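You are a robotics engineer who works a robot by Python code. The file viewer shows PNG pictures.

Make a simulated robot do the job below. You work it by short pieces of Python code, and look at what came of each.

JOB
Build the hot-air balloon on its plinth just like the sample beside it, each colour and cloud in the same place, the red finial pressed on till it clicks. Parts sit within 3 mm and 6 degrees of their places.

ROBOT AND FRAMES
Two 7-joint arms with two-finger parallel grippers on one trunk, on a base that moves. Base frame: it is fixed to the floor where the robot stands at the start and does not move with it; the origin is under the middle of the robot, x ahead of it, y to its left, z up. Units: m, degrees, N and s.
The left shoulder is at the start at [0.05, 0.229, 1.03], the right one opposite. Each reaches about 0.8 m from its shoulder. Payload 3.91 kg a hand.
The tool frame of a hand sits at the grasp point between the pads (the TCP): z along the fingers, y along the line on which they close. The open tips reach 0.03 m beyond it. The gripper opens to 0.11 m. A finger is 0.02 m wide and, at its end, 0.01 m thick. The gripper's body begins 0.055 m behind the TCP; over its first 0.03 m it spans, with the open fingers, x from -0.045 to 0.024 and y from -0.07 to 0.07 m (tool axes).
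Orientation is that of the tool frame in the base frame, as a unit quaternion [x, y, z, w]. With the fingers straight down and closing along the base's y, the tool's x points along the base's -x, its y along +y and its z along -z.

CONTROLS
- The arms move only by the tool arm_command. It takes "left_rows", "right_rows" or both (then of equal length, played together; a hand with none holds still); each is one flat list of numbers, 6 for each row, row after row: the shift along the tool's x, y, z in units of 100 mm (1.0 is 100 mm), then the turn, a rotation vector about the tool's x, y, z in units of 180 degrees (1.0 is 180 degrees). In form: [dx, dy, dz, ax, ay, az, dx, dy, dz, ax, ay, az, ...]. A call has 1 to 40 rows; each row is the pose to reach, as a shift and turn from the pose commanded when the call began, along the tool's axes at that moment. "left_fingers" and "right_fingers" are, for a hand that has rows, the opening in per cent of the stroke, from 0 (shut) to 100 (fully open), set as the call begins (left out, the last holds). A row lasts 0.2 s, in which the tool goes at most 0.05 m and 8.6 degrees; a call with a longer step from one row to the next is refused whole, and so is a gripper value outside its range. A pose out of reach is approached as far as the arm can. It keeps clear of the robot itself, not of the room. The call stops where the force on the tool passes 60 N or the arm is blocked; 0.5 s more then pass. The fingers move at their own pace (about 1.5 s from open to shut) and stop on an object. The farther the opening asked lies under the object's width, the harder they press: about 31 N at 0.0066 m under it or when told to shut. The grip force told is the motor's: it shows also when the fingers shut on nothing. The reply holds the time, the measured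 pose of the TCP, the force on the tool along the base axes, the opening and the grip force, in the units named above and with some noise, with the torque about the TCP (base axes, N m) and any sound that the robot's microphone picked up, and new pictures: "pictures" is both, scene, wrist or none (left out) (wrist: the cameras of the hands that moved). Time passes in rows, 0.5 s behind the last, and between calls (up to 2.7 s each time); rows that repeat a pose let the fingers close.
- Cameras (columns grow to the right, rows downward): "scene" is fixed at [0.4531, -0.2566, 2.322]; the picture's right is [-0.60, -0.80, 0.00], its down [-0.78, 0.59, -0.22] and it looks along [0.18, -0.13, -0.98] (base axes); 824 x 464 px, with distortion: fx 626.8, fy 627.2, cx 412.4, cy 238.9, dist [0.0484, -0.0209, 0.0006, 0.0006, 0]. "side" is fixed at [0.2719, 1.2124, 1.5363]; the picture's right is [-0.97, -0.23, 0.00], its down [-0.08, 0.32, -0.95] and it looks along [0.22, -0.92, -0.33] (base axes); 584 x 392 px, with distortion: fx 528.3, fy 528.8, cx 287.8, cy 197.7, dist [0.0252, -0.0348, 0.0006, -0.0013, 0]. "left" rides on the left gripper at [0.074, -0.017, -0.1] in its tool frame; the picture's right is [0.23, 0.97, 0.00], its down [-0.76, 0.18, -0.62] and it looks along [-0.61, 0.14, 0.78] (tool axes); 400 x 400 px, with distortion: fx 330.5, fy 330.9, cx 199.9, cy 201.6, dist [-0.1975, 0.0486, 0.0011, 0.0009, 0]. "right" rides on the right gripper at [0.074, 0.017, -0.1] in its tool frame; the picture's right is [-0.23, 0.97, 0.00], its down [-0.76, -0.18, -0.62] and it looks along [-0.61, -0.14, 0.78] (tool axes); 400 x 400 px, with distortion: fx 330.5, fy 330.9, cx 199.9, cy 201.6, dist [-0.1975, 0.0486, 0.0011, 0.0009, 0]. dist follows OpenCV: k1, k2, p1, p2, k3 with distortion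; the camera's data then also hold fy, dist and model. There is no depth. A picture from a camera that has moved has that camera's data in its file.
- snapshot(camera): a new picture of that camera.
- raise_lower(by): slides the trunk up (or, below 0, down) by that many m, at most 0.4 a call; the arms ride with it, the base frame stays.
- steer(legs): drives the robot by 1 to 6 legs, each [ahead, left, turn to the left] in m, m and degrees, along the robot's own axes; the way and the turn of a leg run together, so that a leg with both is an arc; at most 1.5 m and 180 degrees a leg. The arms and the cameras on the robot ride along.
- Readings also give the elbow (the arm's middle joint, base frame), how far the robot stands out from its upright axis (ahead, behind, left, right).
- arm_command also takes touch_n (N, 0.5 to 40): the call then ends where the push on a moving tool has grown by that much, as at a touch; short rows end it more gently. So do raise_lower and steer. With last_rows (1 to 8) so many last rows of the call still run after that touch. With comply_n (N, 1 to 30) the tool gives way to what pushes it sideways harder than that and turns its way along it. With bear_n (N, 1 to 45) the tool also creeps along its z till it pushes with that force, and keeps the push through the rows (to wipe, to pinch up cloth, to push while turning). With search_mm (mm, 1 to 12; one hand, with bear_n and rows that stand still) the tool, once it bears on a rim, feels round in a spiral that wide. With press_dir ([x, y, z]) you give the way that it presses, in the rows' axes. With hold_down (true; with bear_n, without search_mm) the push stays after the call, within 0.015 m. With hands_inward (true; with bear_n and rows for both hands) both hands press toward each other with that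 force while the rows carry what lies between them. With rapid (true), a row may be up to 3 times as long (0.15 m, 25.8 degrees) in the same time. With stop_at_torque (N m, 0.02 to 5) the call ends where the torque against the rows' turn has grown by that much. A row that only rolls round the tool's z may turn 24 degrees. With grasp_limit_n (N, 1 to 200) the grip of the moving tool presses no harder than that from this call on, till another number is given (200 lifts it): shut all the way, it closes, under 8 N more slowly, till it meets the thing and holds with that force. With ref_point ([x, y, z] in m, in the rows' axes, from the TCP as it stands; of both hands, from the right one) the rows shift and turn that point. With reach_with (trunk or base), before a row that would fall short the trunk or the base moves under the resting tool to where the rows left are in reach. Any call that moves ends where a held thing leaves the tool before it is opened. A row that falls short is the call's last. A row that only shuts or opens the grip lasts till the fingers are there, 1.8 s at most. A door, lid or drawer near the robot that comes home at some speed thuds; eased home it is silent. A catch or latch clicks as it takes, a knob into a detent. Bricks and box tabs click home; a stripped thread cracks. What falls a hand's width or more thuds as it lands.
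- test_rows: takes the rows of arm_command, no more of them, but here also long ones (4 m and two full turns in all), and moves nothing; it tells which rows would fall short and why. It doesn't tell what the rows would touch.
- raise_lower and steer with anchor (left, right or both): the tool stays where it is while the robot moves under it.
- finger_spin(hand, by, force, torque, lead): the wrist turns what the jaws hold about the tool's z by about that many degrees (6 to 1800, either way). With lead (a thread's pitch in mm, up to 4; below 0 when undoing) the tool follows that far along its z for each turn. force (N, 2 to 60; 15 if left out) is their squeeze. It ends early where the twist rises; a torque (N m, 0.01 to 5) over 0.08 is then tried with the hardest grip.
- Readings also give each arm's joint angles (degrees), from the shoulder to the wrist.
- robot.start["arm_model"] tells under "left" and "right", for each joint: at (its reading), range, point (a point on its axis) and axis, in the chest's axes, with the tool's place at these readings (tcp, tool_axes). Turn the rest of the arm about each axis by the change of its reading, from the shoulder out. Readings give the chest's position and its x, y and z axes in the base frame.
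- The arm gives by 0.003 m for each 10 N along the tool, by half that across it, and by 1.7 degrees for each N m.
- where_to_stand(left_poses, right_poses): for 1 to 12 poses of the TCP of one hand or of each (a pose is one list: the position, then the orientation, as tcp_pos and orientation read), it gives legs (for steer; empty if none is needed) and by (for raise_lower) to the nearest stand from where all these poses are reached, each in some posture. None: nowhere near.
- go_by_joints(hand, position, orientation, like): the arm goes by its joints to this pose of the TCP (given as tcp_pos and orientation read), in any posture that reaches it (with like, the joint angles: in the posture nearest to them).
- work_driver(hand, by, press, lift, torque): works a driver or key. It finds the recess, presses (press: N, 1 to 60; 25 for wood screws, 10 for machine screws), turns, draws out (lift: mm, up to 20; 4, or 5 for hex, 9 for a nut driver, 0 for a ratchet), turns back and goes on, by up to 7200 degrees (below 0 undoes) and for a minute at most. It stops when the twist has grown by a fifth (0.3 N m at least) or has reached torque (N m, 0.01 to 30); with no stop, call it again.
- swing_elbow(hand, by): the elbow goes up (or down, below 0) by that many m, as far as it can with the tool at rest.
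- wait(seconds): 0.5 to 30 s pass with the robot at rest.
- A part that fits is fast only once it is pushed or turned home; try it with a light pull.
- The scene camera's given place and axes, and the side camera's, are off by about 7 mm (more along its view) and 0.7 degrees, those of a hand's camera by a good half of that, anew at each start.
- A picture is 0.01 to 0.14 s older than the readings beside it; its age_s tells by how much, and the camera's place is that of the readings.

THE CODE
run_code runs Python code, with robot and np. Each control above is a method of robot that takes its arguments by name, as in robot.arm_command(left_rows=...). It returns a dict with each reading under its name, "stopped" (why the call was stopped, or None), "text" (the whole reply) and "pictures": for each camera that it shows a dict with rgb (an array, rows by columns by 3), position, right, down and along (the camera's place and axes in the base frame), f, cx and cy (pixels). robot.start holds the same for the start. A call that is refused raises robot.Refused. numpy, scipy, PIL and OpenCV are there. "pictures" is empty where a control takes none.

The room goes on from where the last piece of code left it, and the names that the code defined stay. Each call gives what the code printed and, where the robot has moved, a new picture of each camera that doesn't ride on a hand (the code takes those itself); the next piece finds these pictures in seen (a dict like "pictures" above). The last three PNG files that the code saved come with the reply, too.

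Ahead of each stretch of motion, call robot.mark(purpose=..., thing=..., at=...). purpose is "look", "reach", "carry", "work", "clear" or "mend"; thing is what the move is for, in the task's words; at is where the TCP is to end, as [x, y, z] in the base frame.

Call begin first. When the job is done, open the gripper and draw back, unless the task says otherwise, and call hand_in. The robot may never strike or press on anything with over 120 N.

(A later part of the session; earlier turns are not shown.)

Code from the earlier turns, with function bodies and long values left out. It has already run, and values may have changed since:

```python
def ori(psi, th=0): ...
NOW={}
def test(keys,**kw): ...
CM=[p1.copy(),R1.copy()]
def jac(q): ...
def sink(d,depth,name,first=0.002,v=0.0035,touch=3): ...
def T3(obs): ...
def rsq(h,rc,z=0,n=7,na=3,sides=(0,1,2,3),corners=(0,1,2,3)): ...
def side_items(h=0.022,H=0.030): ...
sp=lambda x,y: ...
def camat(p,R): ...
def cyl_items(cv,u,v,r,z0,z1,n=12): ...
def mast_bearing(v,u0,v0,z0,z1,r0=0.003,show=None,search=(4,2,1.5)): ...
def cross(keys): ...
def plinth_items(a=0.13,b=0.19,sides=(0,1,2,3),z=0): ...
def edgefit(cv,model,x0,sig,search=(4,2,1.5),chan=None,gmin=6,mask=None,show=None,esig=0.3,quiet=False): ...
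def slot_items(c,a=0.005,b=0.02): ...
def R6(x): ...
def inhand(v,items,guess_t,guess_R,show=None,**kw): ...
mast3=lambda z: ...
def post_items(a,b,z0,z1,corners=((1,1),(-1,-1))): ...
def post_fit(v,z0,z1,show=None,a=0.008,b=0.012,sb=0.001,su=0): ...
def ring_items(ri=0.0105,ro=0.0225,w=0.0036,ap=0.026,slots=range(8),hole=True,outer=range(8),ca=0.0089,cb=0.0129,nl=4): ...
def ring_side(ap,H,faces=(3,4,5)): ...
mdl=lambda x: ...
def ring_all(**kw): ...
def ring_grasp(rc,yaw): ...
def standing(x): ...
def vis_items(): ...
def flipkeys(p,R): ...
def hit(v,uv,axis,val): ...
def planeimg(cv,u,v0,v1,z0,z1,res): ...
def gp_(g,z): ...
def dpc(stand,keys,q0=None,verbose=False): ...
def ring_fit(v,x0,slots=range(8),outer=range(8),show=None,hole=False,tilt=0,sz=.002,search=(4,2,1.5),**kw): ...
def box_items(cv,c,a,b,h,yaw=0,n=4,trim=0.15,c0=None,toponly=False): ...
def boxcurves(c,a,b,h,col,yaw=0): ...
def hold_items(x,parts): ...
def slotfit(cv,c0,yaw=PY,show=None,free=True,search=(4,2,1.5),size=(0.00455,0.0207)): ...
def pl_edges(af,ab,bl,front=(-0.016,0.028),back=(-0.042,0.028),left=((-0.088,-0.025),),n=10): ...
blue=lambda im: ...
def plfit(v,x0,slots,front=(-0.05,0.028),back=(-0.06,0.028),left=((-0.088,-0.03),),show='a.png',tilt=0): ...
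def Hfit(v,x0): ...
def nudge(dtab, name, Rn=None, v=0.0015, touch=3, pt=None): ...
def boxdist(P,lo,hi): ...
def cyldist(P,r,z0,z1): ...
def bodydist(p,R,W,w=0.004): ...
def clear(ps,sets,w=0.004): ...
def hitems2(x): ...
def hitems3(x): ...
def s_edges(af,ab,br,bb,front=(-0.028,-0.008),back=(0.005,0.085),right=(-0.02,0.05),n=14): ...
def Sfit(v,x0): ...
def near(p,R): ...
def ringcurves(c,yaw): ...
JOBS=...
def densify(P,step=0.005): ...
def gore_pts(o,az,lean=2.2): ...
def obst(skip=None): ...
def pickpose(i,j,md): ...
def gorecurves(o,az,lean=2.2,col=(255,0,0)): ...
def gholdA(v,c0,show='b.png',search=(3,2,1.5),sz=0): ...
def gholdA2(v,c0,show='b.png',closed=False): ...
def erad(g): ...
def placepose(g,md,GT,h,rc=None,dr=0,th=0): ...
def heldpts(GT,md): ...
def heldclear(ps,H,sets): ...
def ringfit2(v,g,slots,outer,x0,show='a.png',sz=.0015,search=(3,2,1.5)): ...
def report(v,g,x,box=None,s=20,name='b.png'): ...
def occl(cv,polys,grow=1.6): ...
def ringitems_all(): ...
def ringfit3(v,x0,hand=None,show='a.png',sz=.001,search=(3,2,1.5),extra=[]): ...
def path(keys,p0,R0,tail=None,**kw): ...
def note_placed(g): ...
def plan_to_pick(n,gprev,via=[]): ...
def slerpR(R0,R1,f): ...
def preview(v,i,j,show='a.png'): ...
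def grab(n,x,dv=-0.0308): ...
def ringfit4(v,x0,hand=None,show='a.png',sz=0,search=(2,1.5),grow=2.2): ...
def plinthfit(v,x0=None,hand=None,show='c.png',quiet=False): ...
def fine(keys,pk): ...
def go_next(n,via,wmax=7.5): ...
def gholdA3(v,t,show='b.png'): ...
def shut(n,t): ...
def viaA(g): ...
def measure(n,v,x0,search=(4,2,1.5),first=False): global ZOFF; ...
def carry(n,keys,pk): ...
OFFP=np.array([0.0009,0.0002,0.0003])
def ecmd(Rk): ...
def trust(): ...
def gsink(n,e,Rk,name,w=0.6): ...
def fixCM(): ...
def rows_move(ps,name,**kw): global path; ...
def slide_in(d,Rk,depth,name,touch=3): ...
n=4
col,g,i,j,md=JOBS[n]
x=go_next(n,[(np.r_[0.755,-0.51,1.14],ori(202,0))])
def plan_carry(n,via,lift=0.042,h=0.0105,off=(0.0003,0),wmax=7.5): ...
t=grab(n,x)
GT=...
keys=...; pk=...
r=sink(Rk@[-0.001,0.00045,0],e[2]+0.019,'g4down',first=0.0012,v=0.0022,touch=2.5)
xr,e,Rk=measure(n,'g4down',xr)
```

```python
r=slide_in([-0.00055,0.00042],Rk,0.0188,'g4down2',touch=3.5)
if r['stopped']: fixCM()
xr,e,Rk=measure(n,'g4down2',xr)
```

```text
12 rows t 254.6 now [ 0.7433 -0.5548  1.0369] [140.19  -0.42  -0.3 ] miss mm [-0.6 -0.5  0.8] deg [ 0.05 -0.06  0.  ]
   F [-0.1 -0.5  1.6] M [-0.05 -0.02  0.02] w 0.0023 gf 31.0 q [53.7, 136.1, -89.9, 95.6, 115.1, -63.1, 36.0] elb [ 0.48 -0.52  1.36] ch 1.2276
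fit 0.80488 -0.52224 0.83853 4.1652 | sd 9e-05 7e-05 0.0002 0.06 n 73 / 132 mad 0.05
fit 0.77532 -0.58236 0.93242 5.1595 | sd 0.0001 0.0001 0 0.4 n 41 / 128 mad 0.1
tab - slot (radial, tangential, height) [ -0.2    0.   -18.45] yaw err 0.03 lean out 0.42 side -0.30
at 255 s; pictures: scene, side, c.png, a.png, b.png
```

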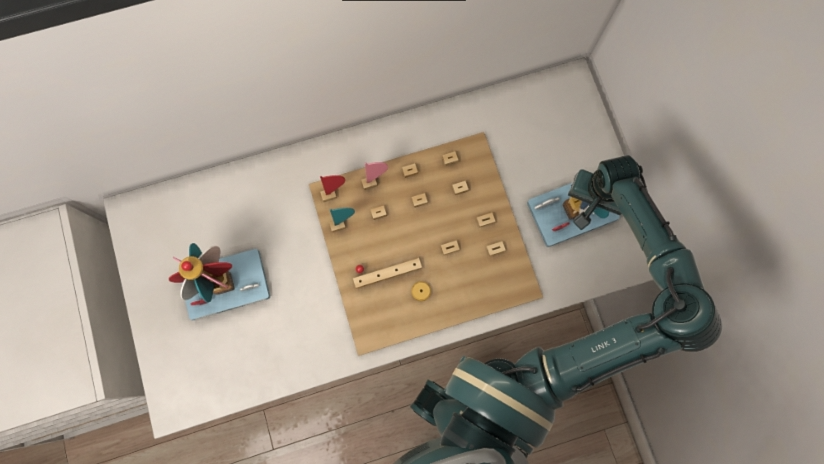

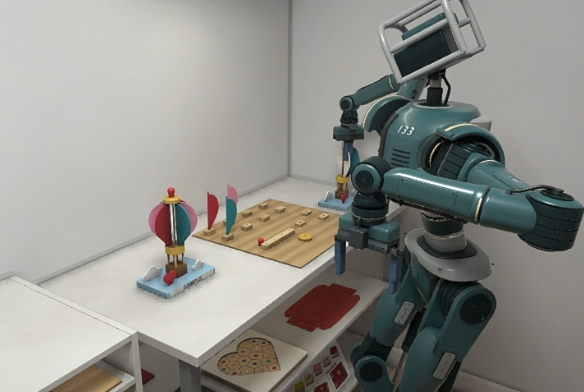

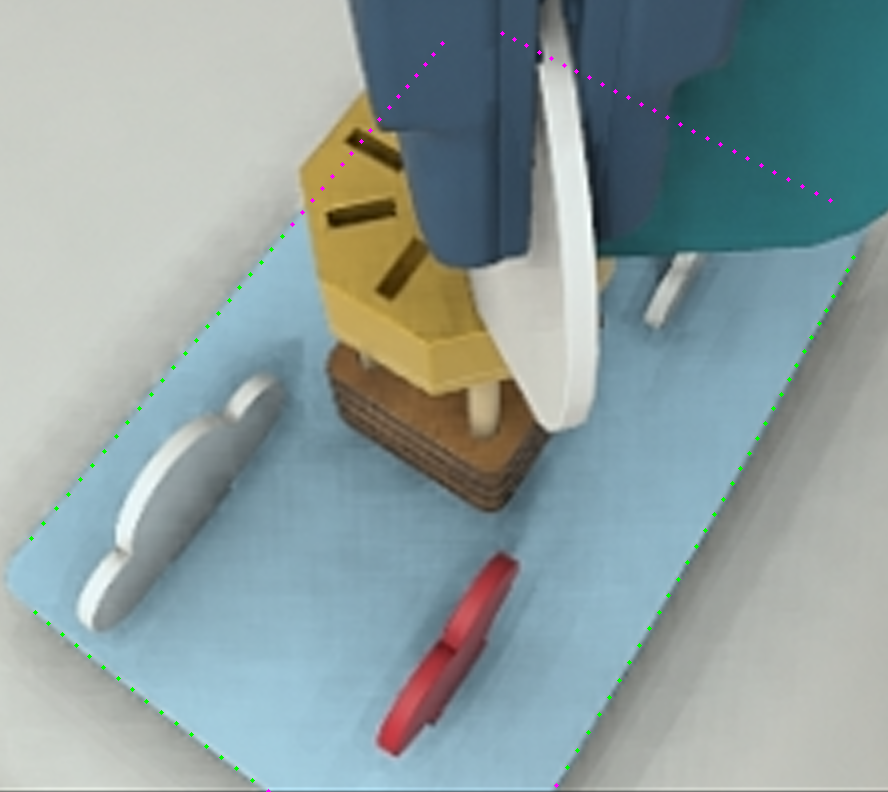

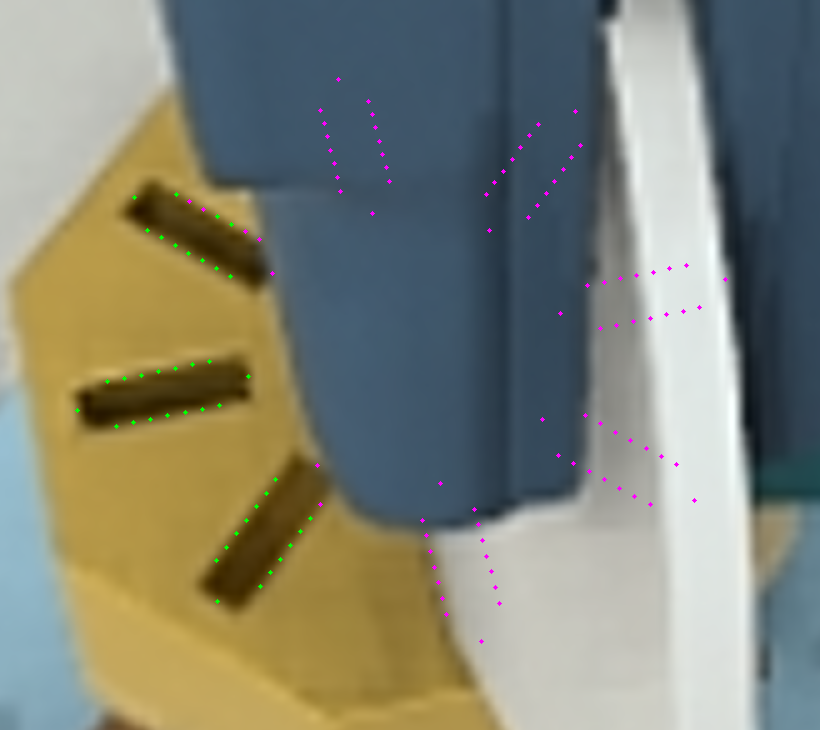

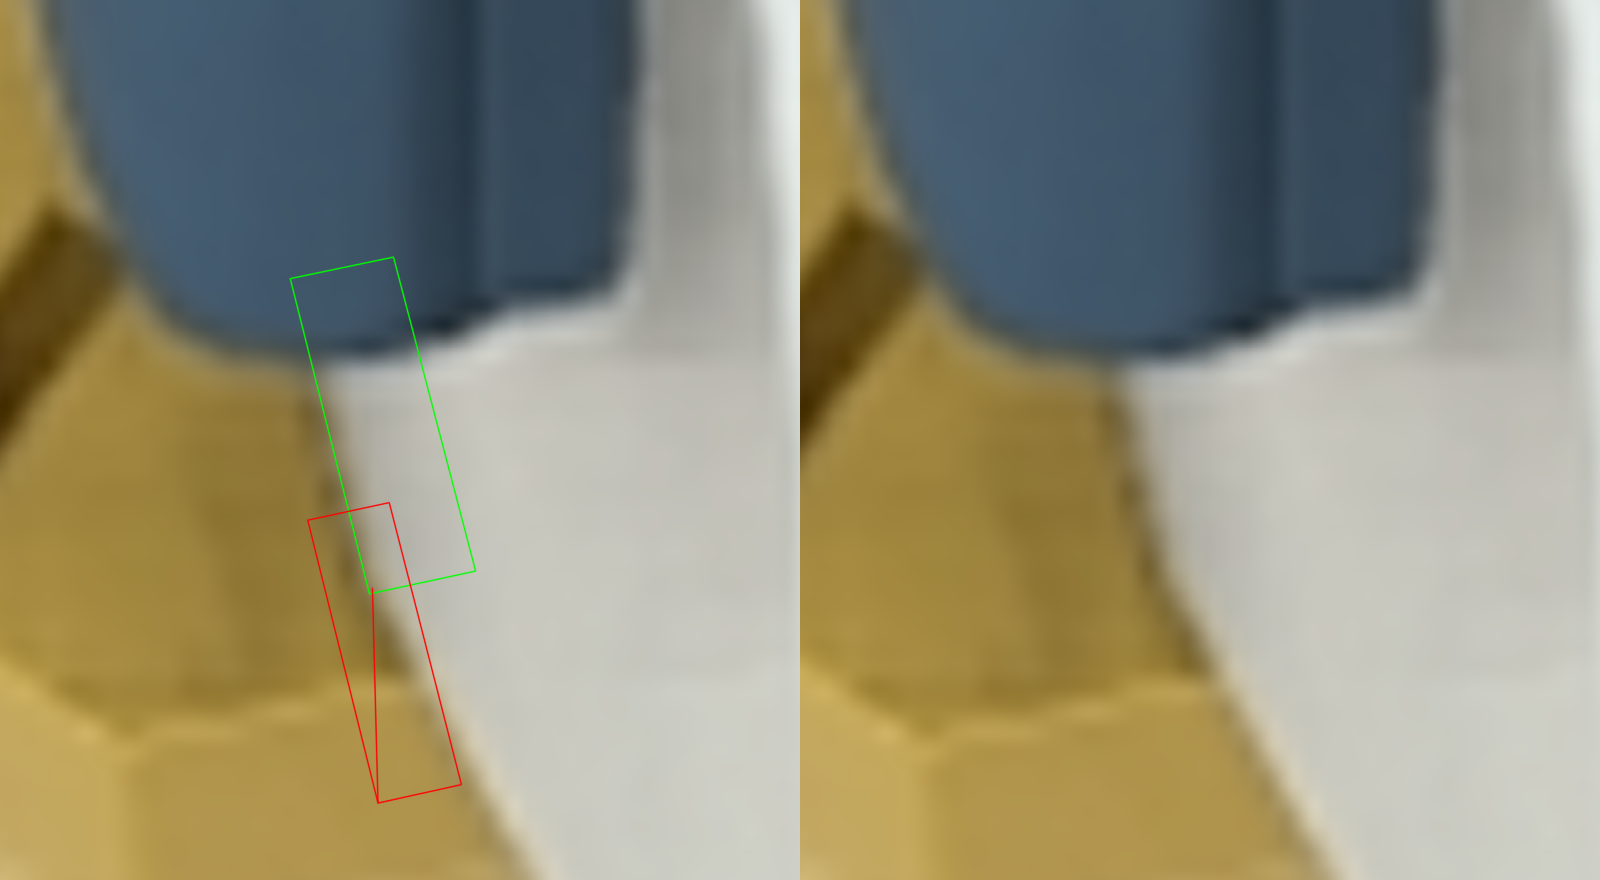

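```python
n=5; col,g,i,j,md=JOBS[n]
x=go_next(n,[(np.r_[0.775,-0.47,1.135],ori(163,0)),(np.r_[0.86,-0.30,1.115],ori(220,-1))],wmax=8.2)
```

```text
{'mast': (np.float64(36.0), 'fing', 0), 'ring': (np.float64(127.9), 'fing', 0), 'gores': (np.float64(17.8), 'fing', 111), 'placed': (np.float64(11.7), 'fing', 0), 'wall v': np.float64(-0.6135)}
reach True worst 0.011714786988523048 25
1 rows t 255.2 now [ 0.744  -0.5547  1.036 ] [140.11  -0.21   0.33] miss mm [ 0.8  0.1 -1. ] deg [ 0.62 -0.24 -0.08]
   F [-0.6  0.4  0.4] M [ 0.01 -0.03 -0.01] w 0.0163 gf 0.0 q [54.1, 136.1, -90.2, 95.5, 115.4, -63.1, 35.6] elb [ 0.47 -0.52  1.35] ch 1.2275
25 rows t 260.4 now [ 0.9874 -0.0534  1.0083] [270.09  -2.01   0.32] miss mm [-1.6 -0.8 -4.7] deg [-0.19  0.32  0.09]
   F [0.3 0.5 0.1] M [-0.01  0.01  0.  ] w 0.0163 gf 0.0 q [69.1, 42.8, -44.8, 47.1, 59.4, -99.5, -52.1] elb [ 0.75 -0.23  1.15] ch 1.226
fit 0.98805 -0.021616 0.8425 | sd 0.0001 0.0002 0 n 18 / 18 mad 0.19
holder off [-0.9  0.2  0. ]
at 260 s; pictures: scene, side, c.png, b.png, a.png
```

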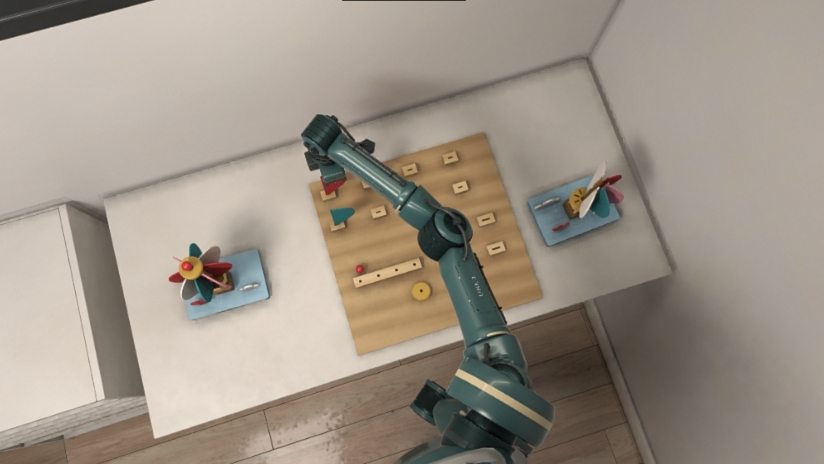

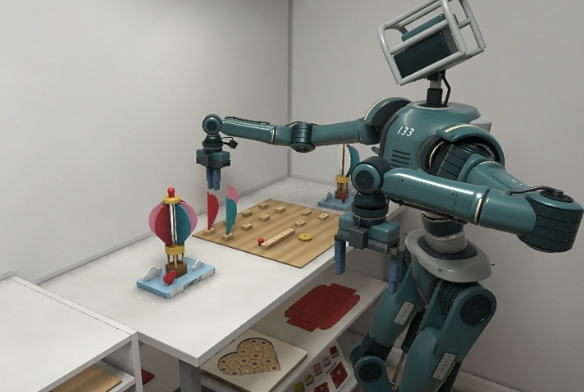

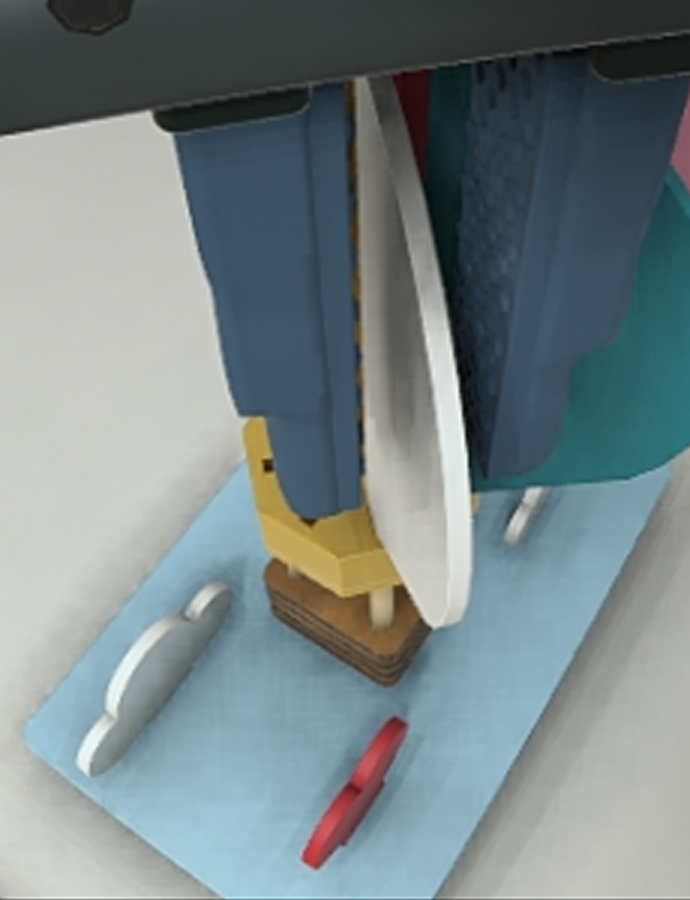

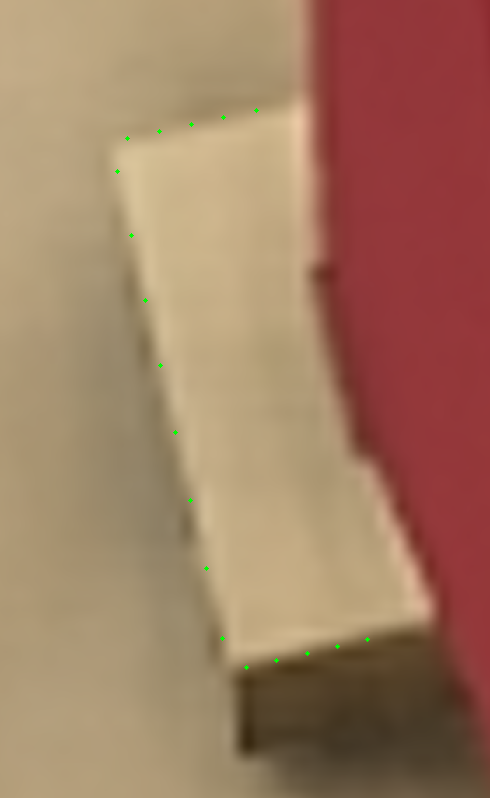

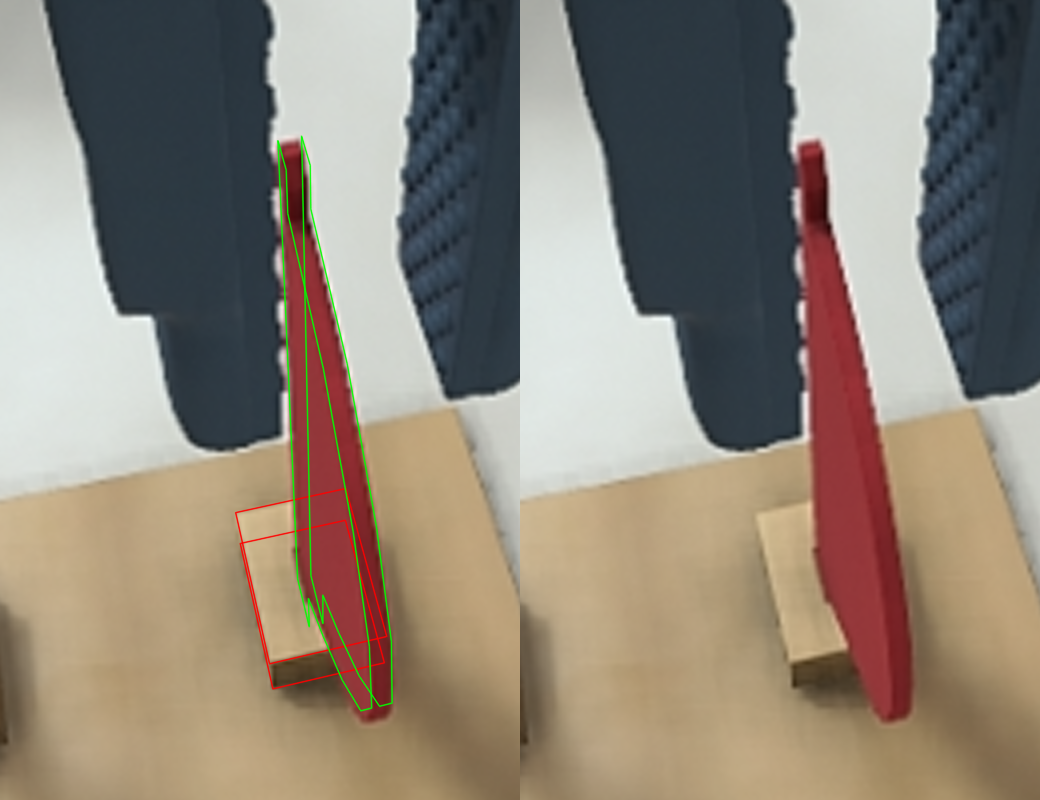

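```python
t=grab(n,x)
if t is not None and abs(t[1])<0.0025 and abs(t[0]+0.027)<0.004:
    GT=shut(n,t); print(NOW['p']-CM[0]-OFFP); trust()
    keys,pk=plan_carry(n,[(np.r_[0.975,-0.075,1.105],ori(258,-1)),(np.r_[0.90,-0.22,1.11],ori(197,0)),(np.r_[0.825,-0.39,1.095],ori(133,0)),(np.r_[0.79,-0.485,1.085],ori(97,0)),viaA(g)],off=(0.0008,-0.0003),wmax=8.2)
```

```text
9 rows t 263.5 now [ 0.9891 -0.0525  0.9513] [269.97  -2.35  -0.25] miss mm [ 1.1 -0.1  2.3] deg [ 0.15 -0.25 -0.03]
   F [ 0.2  0.4 -0.1] M [-0.03 -0.01 -0.02] w 0.0163 gf 0.0 q [63.5, 41.4, -44.4, 44.6, 58.7, -92.1, -53.2] elb [ 0.74 -0.22  1.13] ch 1.226
fit 0.98893 -0.020885 0.8425 | sd 9e-05 8e-05 0 n 16 / 17 mad 0.09
holder in tool [-27.1338   0.6971 109.9906]
1 rows t 264.0 now [ 0.9886 -0.0521  0.9499] [269.96  -2.42  -0.29] miss mm [-0.6  0.4 -1.4] deg [ 0.07 -0.04 -0.01]
   F [-1.  -0.1  1.1] M [ 0.02  0.05 -0.02] w 0.0022 gf 30.8 q [63.6, 41.3, -44.5, 44.4, 58.7, -92.1, -53.3] elb [ 0.74 -0.22  1.13] ch 1.226
fit 0.9886 -0.021954 0.8425 | sd 9e-05 7e-05 0 n 16 / 17 mad 0.08
holder in tool [-25.5744   0.5332 108.5685]
fit 0.98865 -0.020862 0.84005 | sd 8e-05 0.0004 0.0009 n 21 / 21 mad 0.07
g5grip holder in tool [-26.5618   0.4985 111.0662]
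GT [-25.5962   0.     125.3112]
[ 0.0014 -0.0004 -0.0024]
{'mast': (np.float64(34.3), 'fing', 155), 'ring': (np.float64(99.2), 'fing', 175), 'gores': (np.float64(35.7), 'rail', 0), 'placed': (np.float64(12.4), 'fing', 175), 'wall v': np.float64(-0.5881)}
held {'mast': (12.6, 158, 176), 'ring': (4.5, 175, 176), 'gores': (30.2, 53, 176), 'placed': (9.6, 163, 176)}
35 rows: every row is in reach
[[-0.0, 0.0, 4.2], [0.0, 0.0, 16.6], [-0.2, -0.3, 37.3], [-2.6, -5.0, 65.9]] [[20.3, 55.8, 17.6], [13.4, 27.6, 16.1], [5.5, 9.3, 11.4], [-0.1, 1.5, 3.9], [0.0, 0.0, 0.0], [0.0, 0.0, -2.0]]
at 264 s; pictures: scene, side, a.png, b.png, c.png
```

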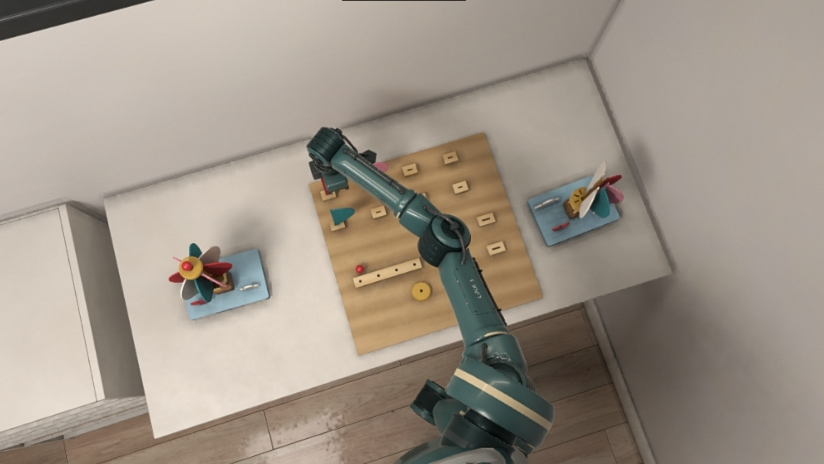

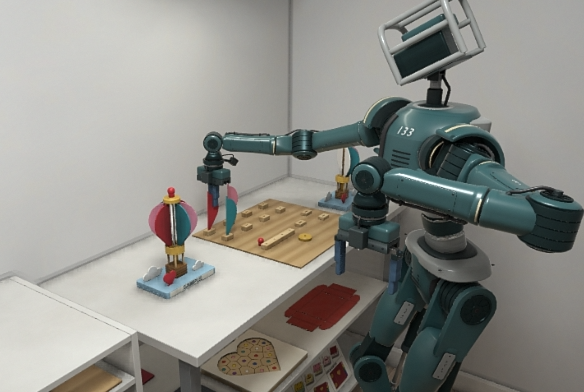

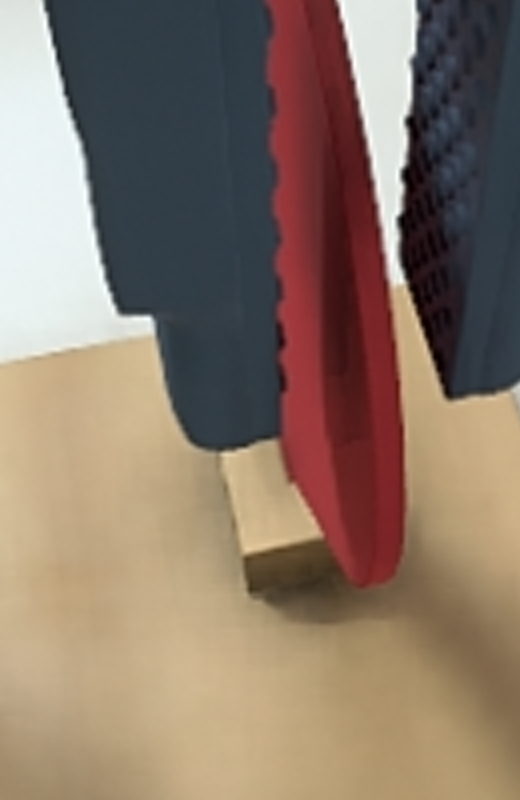

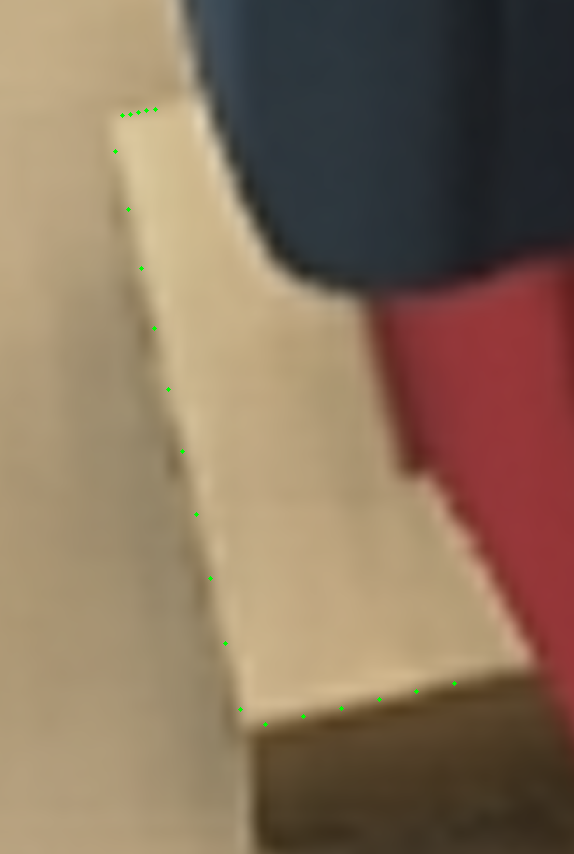

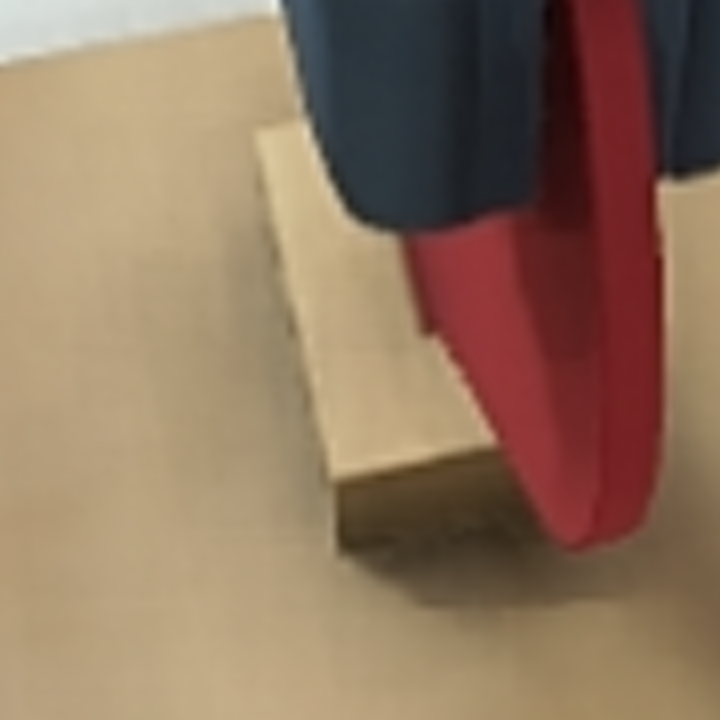

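```python
CM[0][2]-=0.0012; trust()
keys,pk=plan_carry(n,[(np.r_[0.972,-0.075,1.11],ori(258,-1)),(np.r_[0.895,-0.22,1.115],ori(197,0)),(np.r_[0.825,-0.39,1.095],ori(133,0)),(np.r_[0.79,-0.485,1.085],ori(97,0)),viaA(g)],off=(0.0006,-0.0002),wmax=8.2)
xr,e,Rk=carry(n,keys,pk); print('by command',np.round(ecmd(Rk)*1000,2))
```

```text
{'mast': (np.float64(34.1), 'fing', 155), 'ring': (np.float64(99.2), 'fing', 175), 'gores': (np.float64(34.7), 'rail', 0), 'placed': (np.float64(12.2), 'fing', 175), 'wall v': np.float64(-0.5884)}
held {'mast': (12.4, 158, 176), 'ring': (4.6, 175, 176), 'gores': (34.9, 53, 176), 'placed': (9.4, 163, 176)}
35 rows: every row is in reach
[[-0.0, 0.0, 4.2], [0.0, 0.0, 16.7], [-0.2, -0.3, 37.6], [-3.2, -4.9, 66.4]] [[20.5, 56.3, 17.6], [13.5, 27.9, 16.1], [5.5, 9.5, 11.4], [-0.1, 1.5, 3.9], [0.0, 0.0, 0.0], [0.0, 0.0, -2.0]]
35 rows t 271.4 now [ 0.7719 -0.5397  1.0622] [94.99 -0.26  0.16] miss mm [ 1.1 -1.1  0.9] deg [-0.25 -0.18 -0.21]
   F [-0.4  0.1 -0.6] M [-0.01  0.02  0.02] w 0.0021 gf 30.8 q [65.2, 132.5, -83.5, 93.2, 106.0, -77.1, 87.5] elb [ 0.48 -0.53  1.31] ch 1.2288
fit 0.80508 -0.52395 0.8399 4.0891 | sd 7e-05 0.0002 0.0003 0.07 n 69 / 132 mad 0.09
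fit 0.77572 -0.58401 0.9322 5.068 | sd 0.0001 0.0001 0 0.5 n 30 / 128 mad 0.05
fit 0.77574 -0.58369 0.93288 5.1168 | sd 0.0001 0.0007 0.002 0.5 n 30 / 128 mad 0.05
ZOFF 0.09223967240675401
fit 0.77572 -0.58404 0.93214 5.0458 | sd 0.0001 0.0001 0 0.5 n 30 / 128 mad 0.05
tab - slot (radial, tangential, height) [ 1.35 -0.45  4.86] yaw err -0.06 lean out 0.26 side 0.16
by command [ 0.59 -0.26  4.  ]
at 271 s; pictures: scene, side, c.png, a.png, b.png
```

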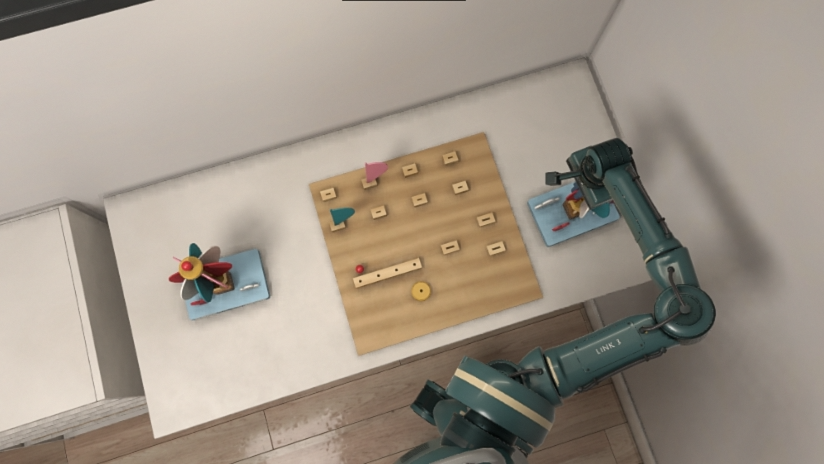

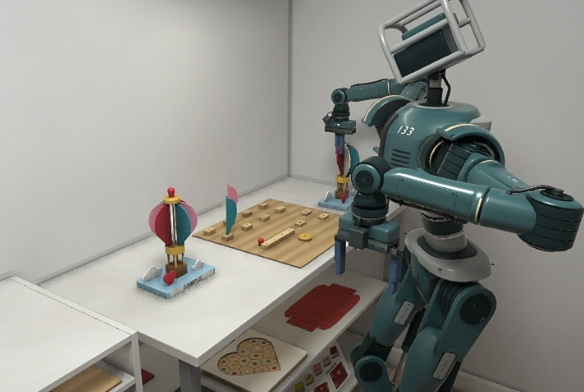

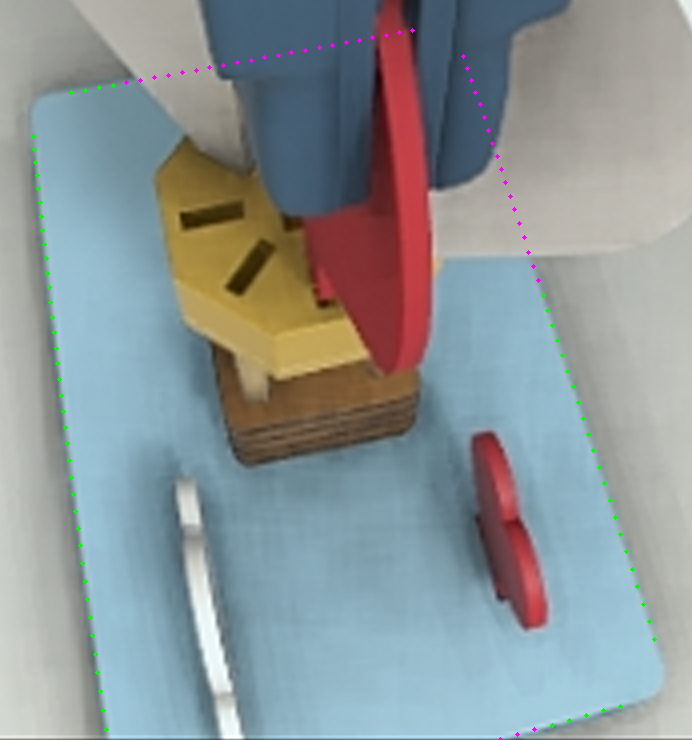

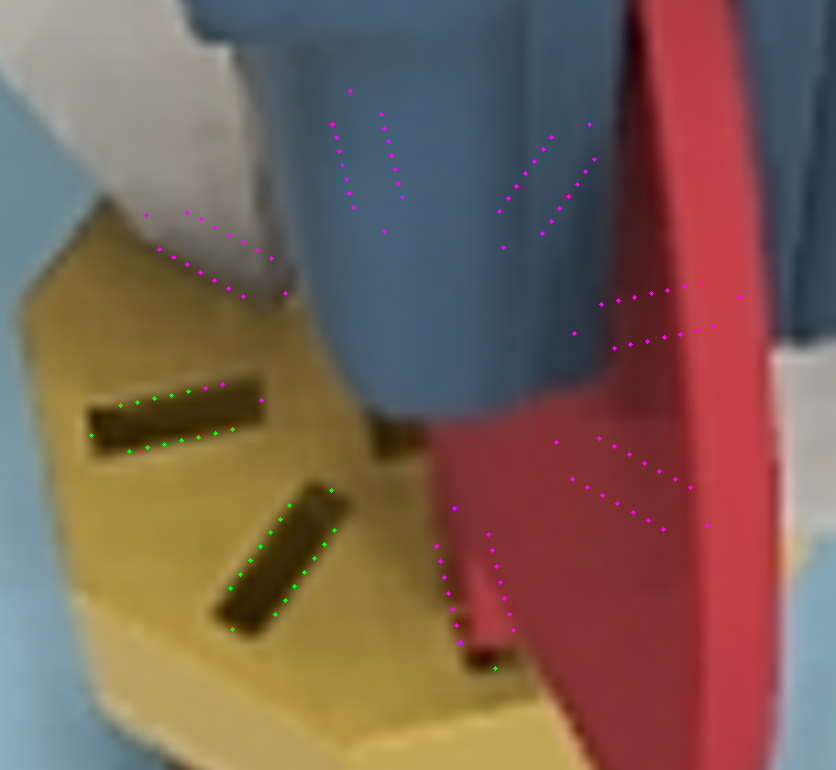

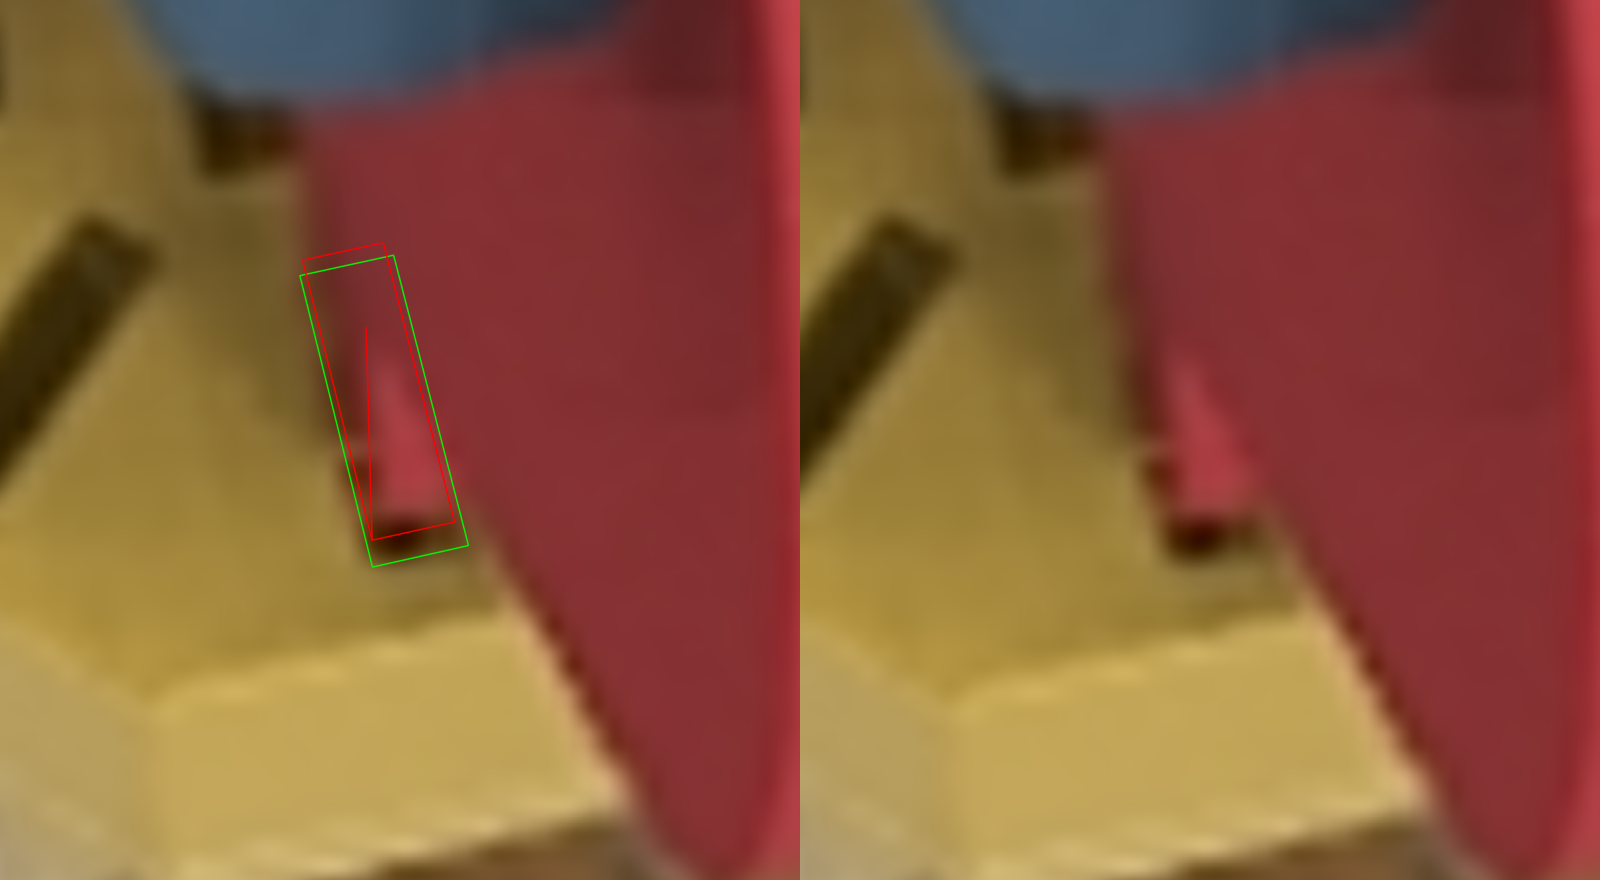

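```python
r=nudge(Rk@np.array([-0.001,0.0002,-0.0038]),'g5mid',pt=GT,touch=2)
if r['stopped']: fixCM()
xr,e,Rk=measure(n,'g5mid',xr); print('by command',np.round(ecmd(Rk)*1000,2))
```

```text
4 rows t 272.5 now [ 0.7718 -0.5394  1.0577] [94.88 -0.32  0.24] miss mm [-0.   1.3 -0.7] deg [-0.05 -0.09 -0.11]
   F [-0.9  0.2 -0.3] M [ 0.01 -0.01  0.01] w 0.0021 gf 30.9 q [65.4, 132.2, -84.3, 92.8, 105.8, -76.5, 87.3] elb [ 0.48 -0.53  1.31] ch 1.2288
fit 0.8049 -0.52242 0.83972 3.9928 | sd 7e-05 0.0002 0.0002 0.06 n 69 / 132 mad 0.08
fit 0.77523 -0.58256 0.93196 4.9284 | sd 0.0001 0.0002 0 0.6 n 31 / 128 mad 0.1
tab - slot (radial, tangential, height) [ 0.04 -0.82  0.62] yaw err -0.05 lean out 0.32 side 0.24
by command [-0.4  -0.02  0.2 ]
at 273 s; pictures: scene, side, c.png, a.png, b.png
```

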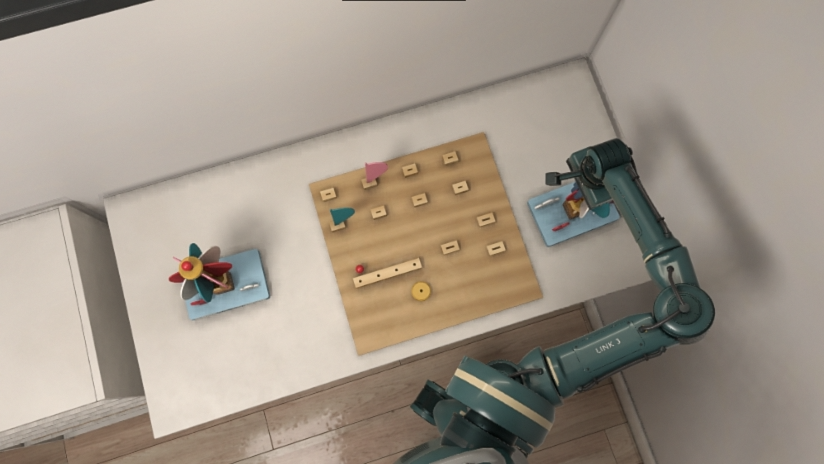

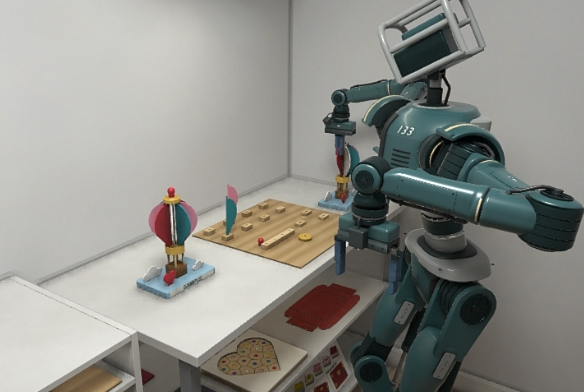

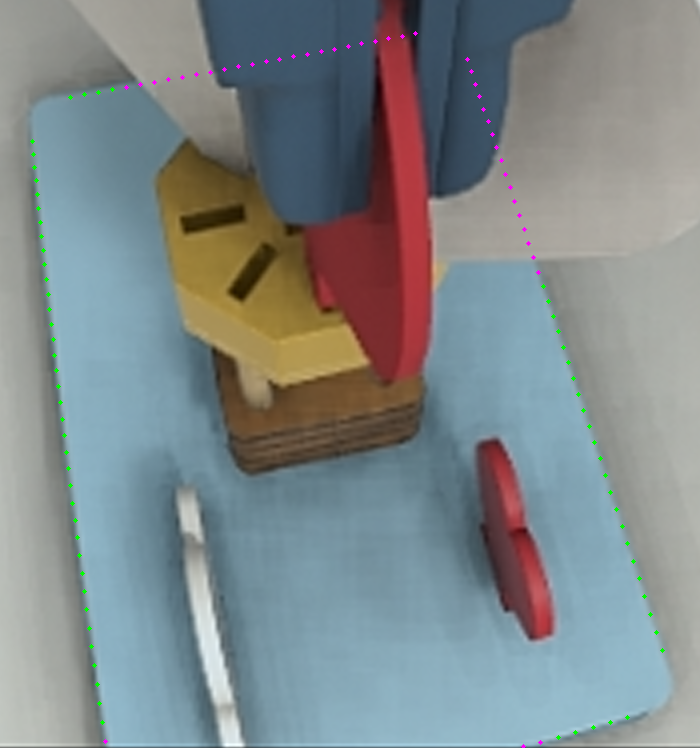

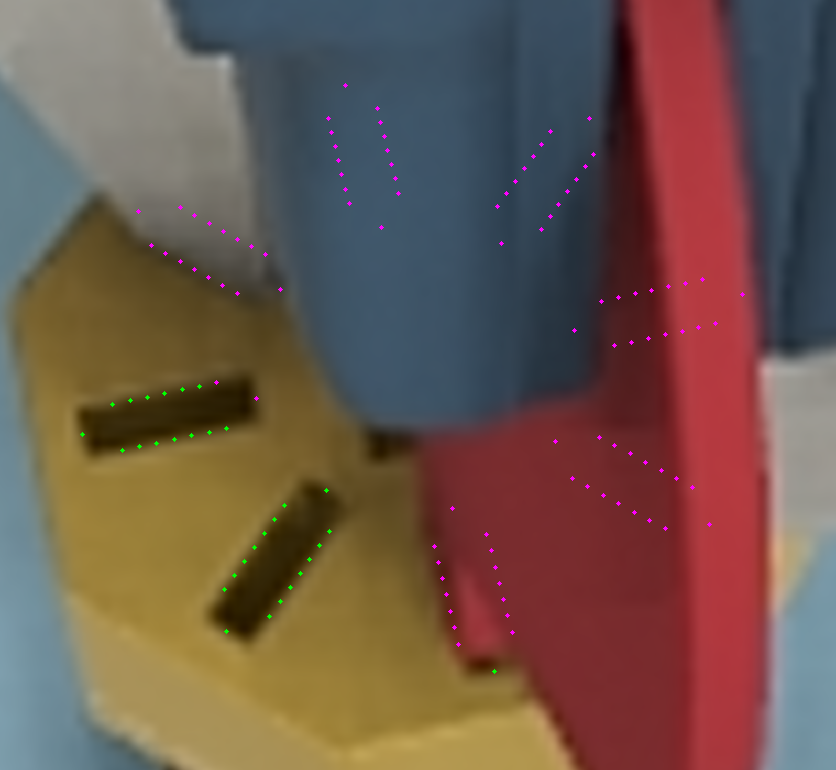

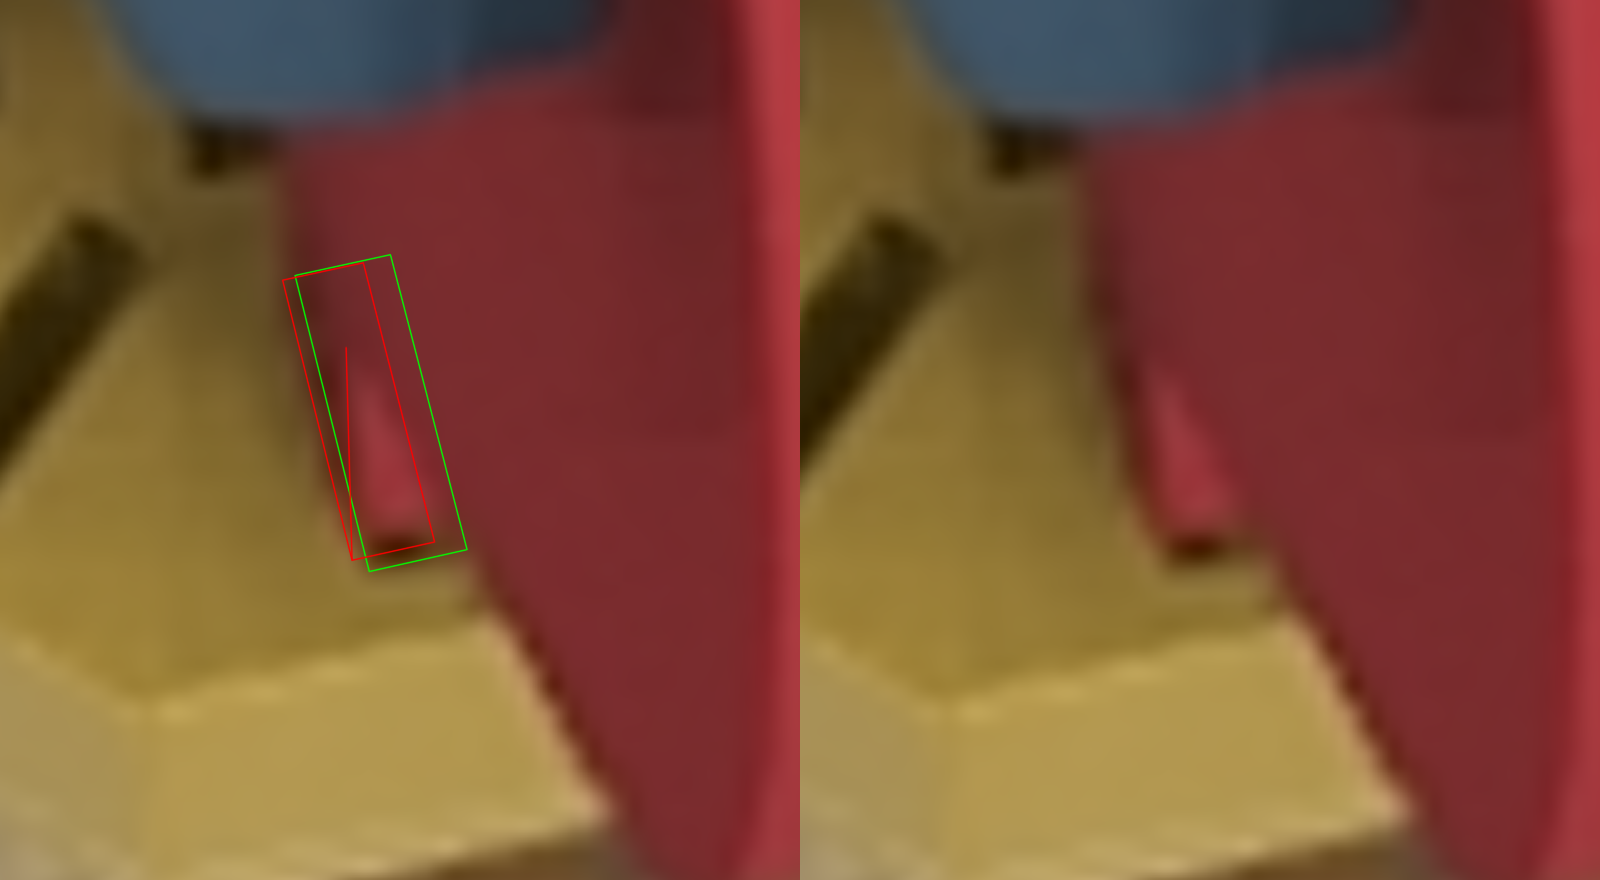

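```python
r=slide_in([-0.0001,0.00052],Rk,0.0196,'g5down',touch=3.5)
if r['stopped']: fixCM()
xr,e,Rk=measure(n,'g5down',xr)
```

```text
12 rows t 274.4 now [ 0.7699 -0.5415  1.0569] [95.01 -0.29  0.23] miss mm [-1.4 -2.  18.8] deg [0.03 0.01 0.13]
   F [1.1 1.1 0.4] M [-0.01 -0.07 -0.02] w 0.0021 gf 31.6 q [65.4, 132.4, -84.5, 93.1, 105.8, -76.3, 87.3] elb [ 0.48 -0.53  1.31] ch 1.2287
    ["stopped in row 7 (right hand): the force on the tool changed by as much as was asked; the commanded pose now lies on the row's line, as far along as the tool got"]
fit 0.80419 -0.52406 0.83953 4.131 | sd 7e-05 0.0002 0.0003 0.07 n 67 / 132 mad 0.1
fit 0.77455 -0.584 0.93177 4.9113 | sd 0.0001 0.0002 0 0.5 n 29 / 128 mad 0.08
tab - slot (radial, tangential, height) [-0.46  0.48 -0.04] yaw err 0.10 lean out 0.29 side 0.23
at 274 s; pictures: scene, side, c.png, a.png, b.png
```

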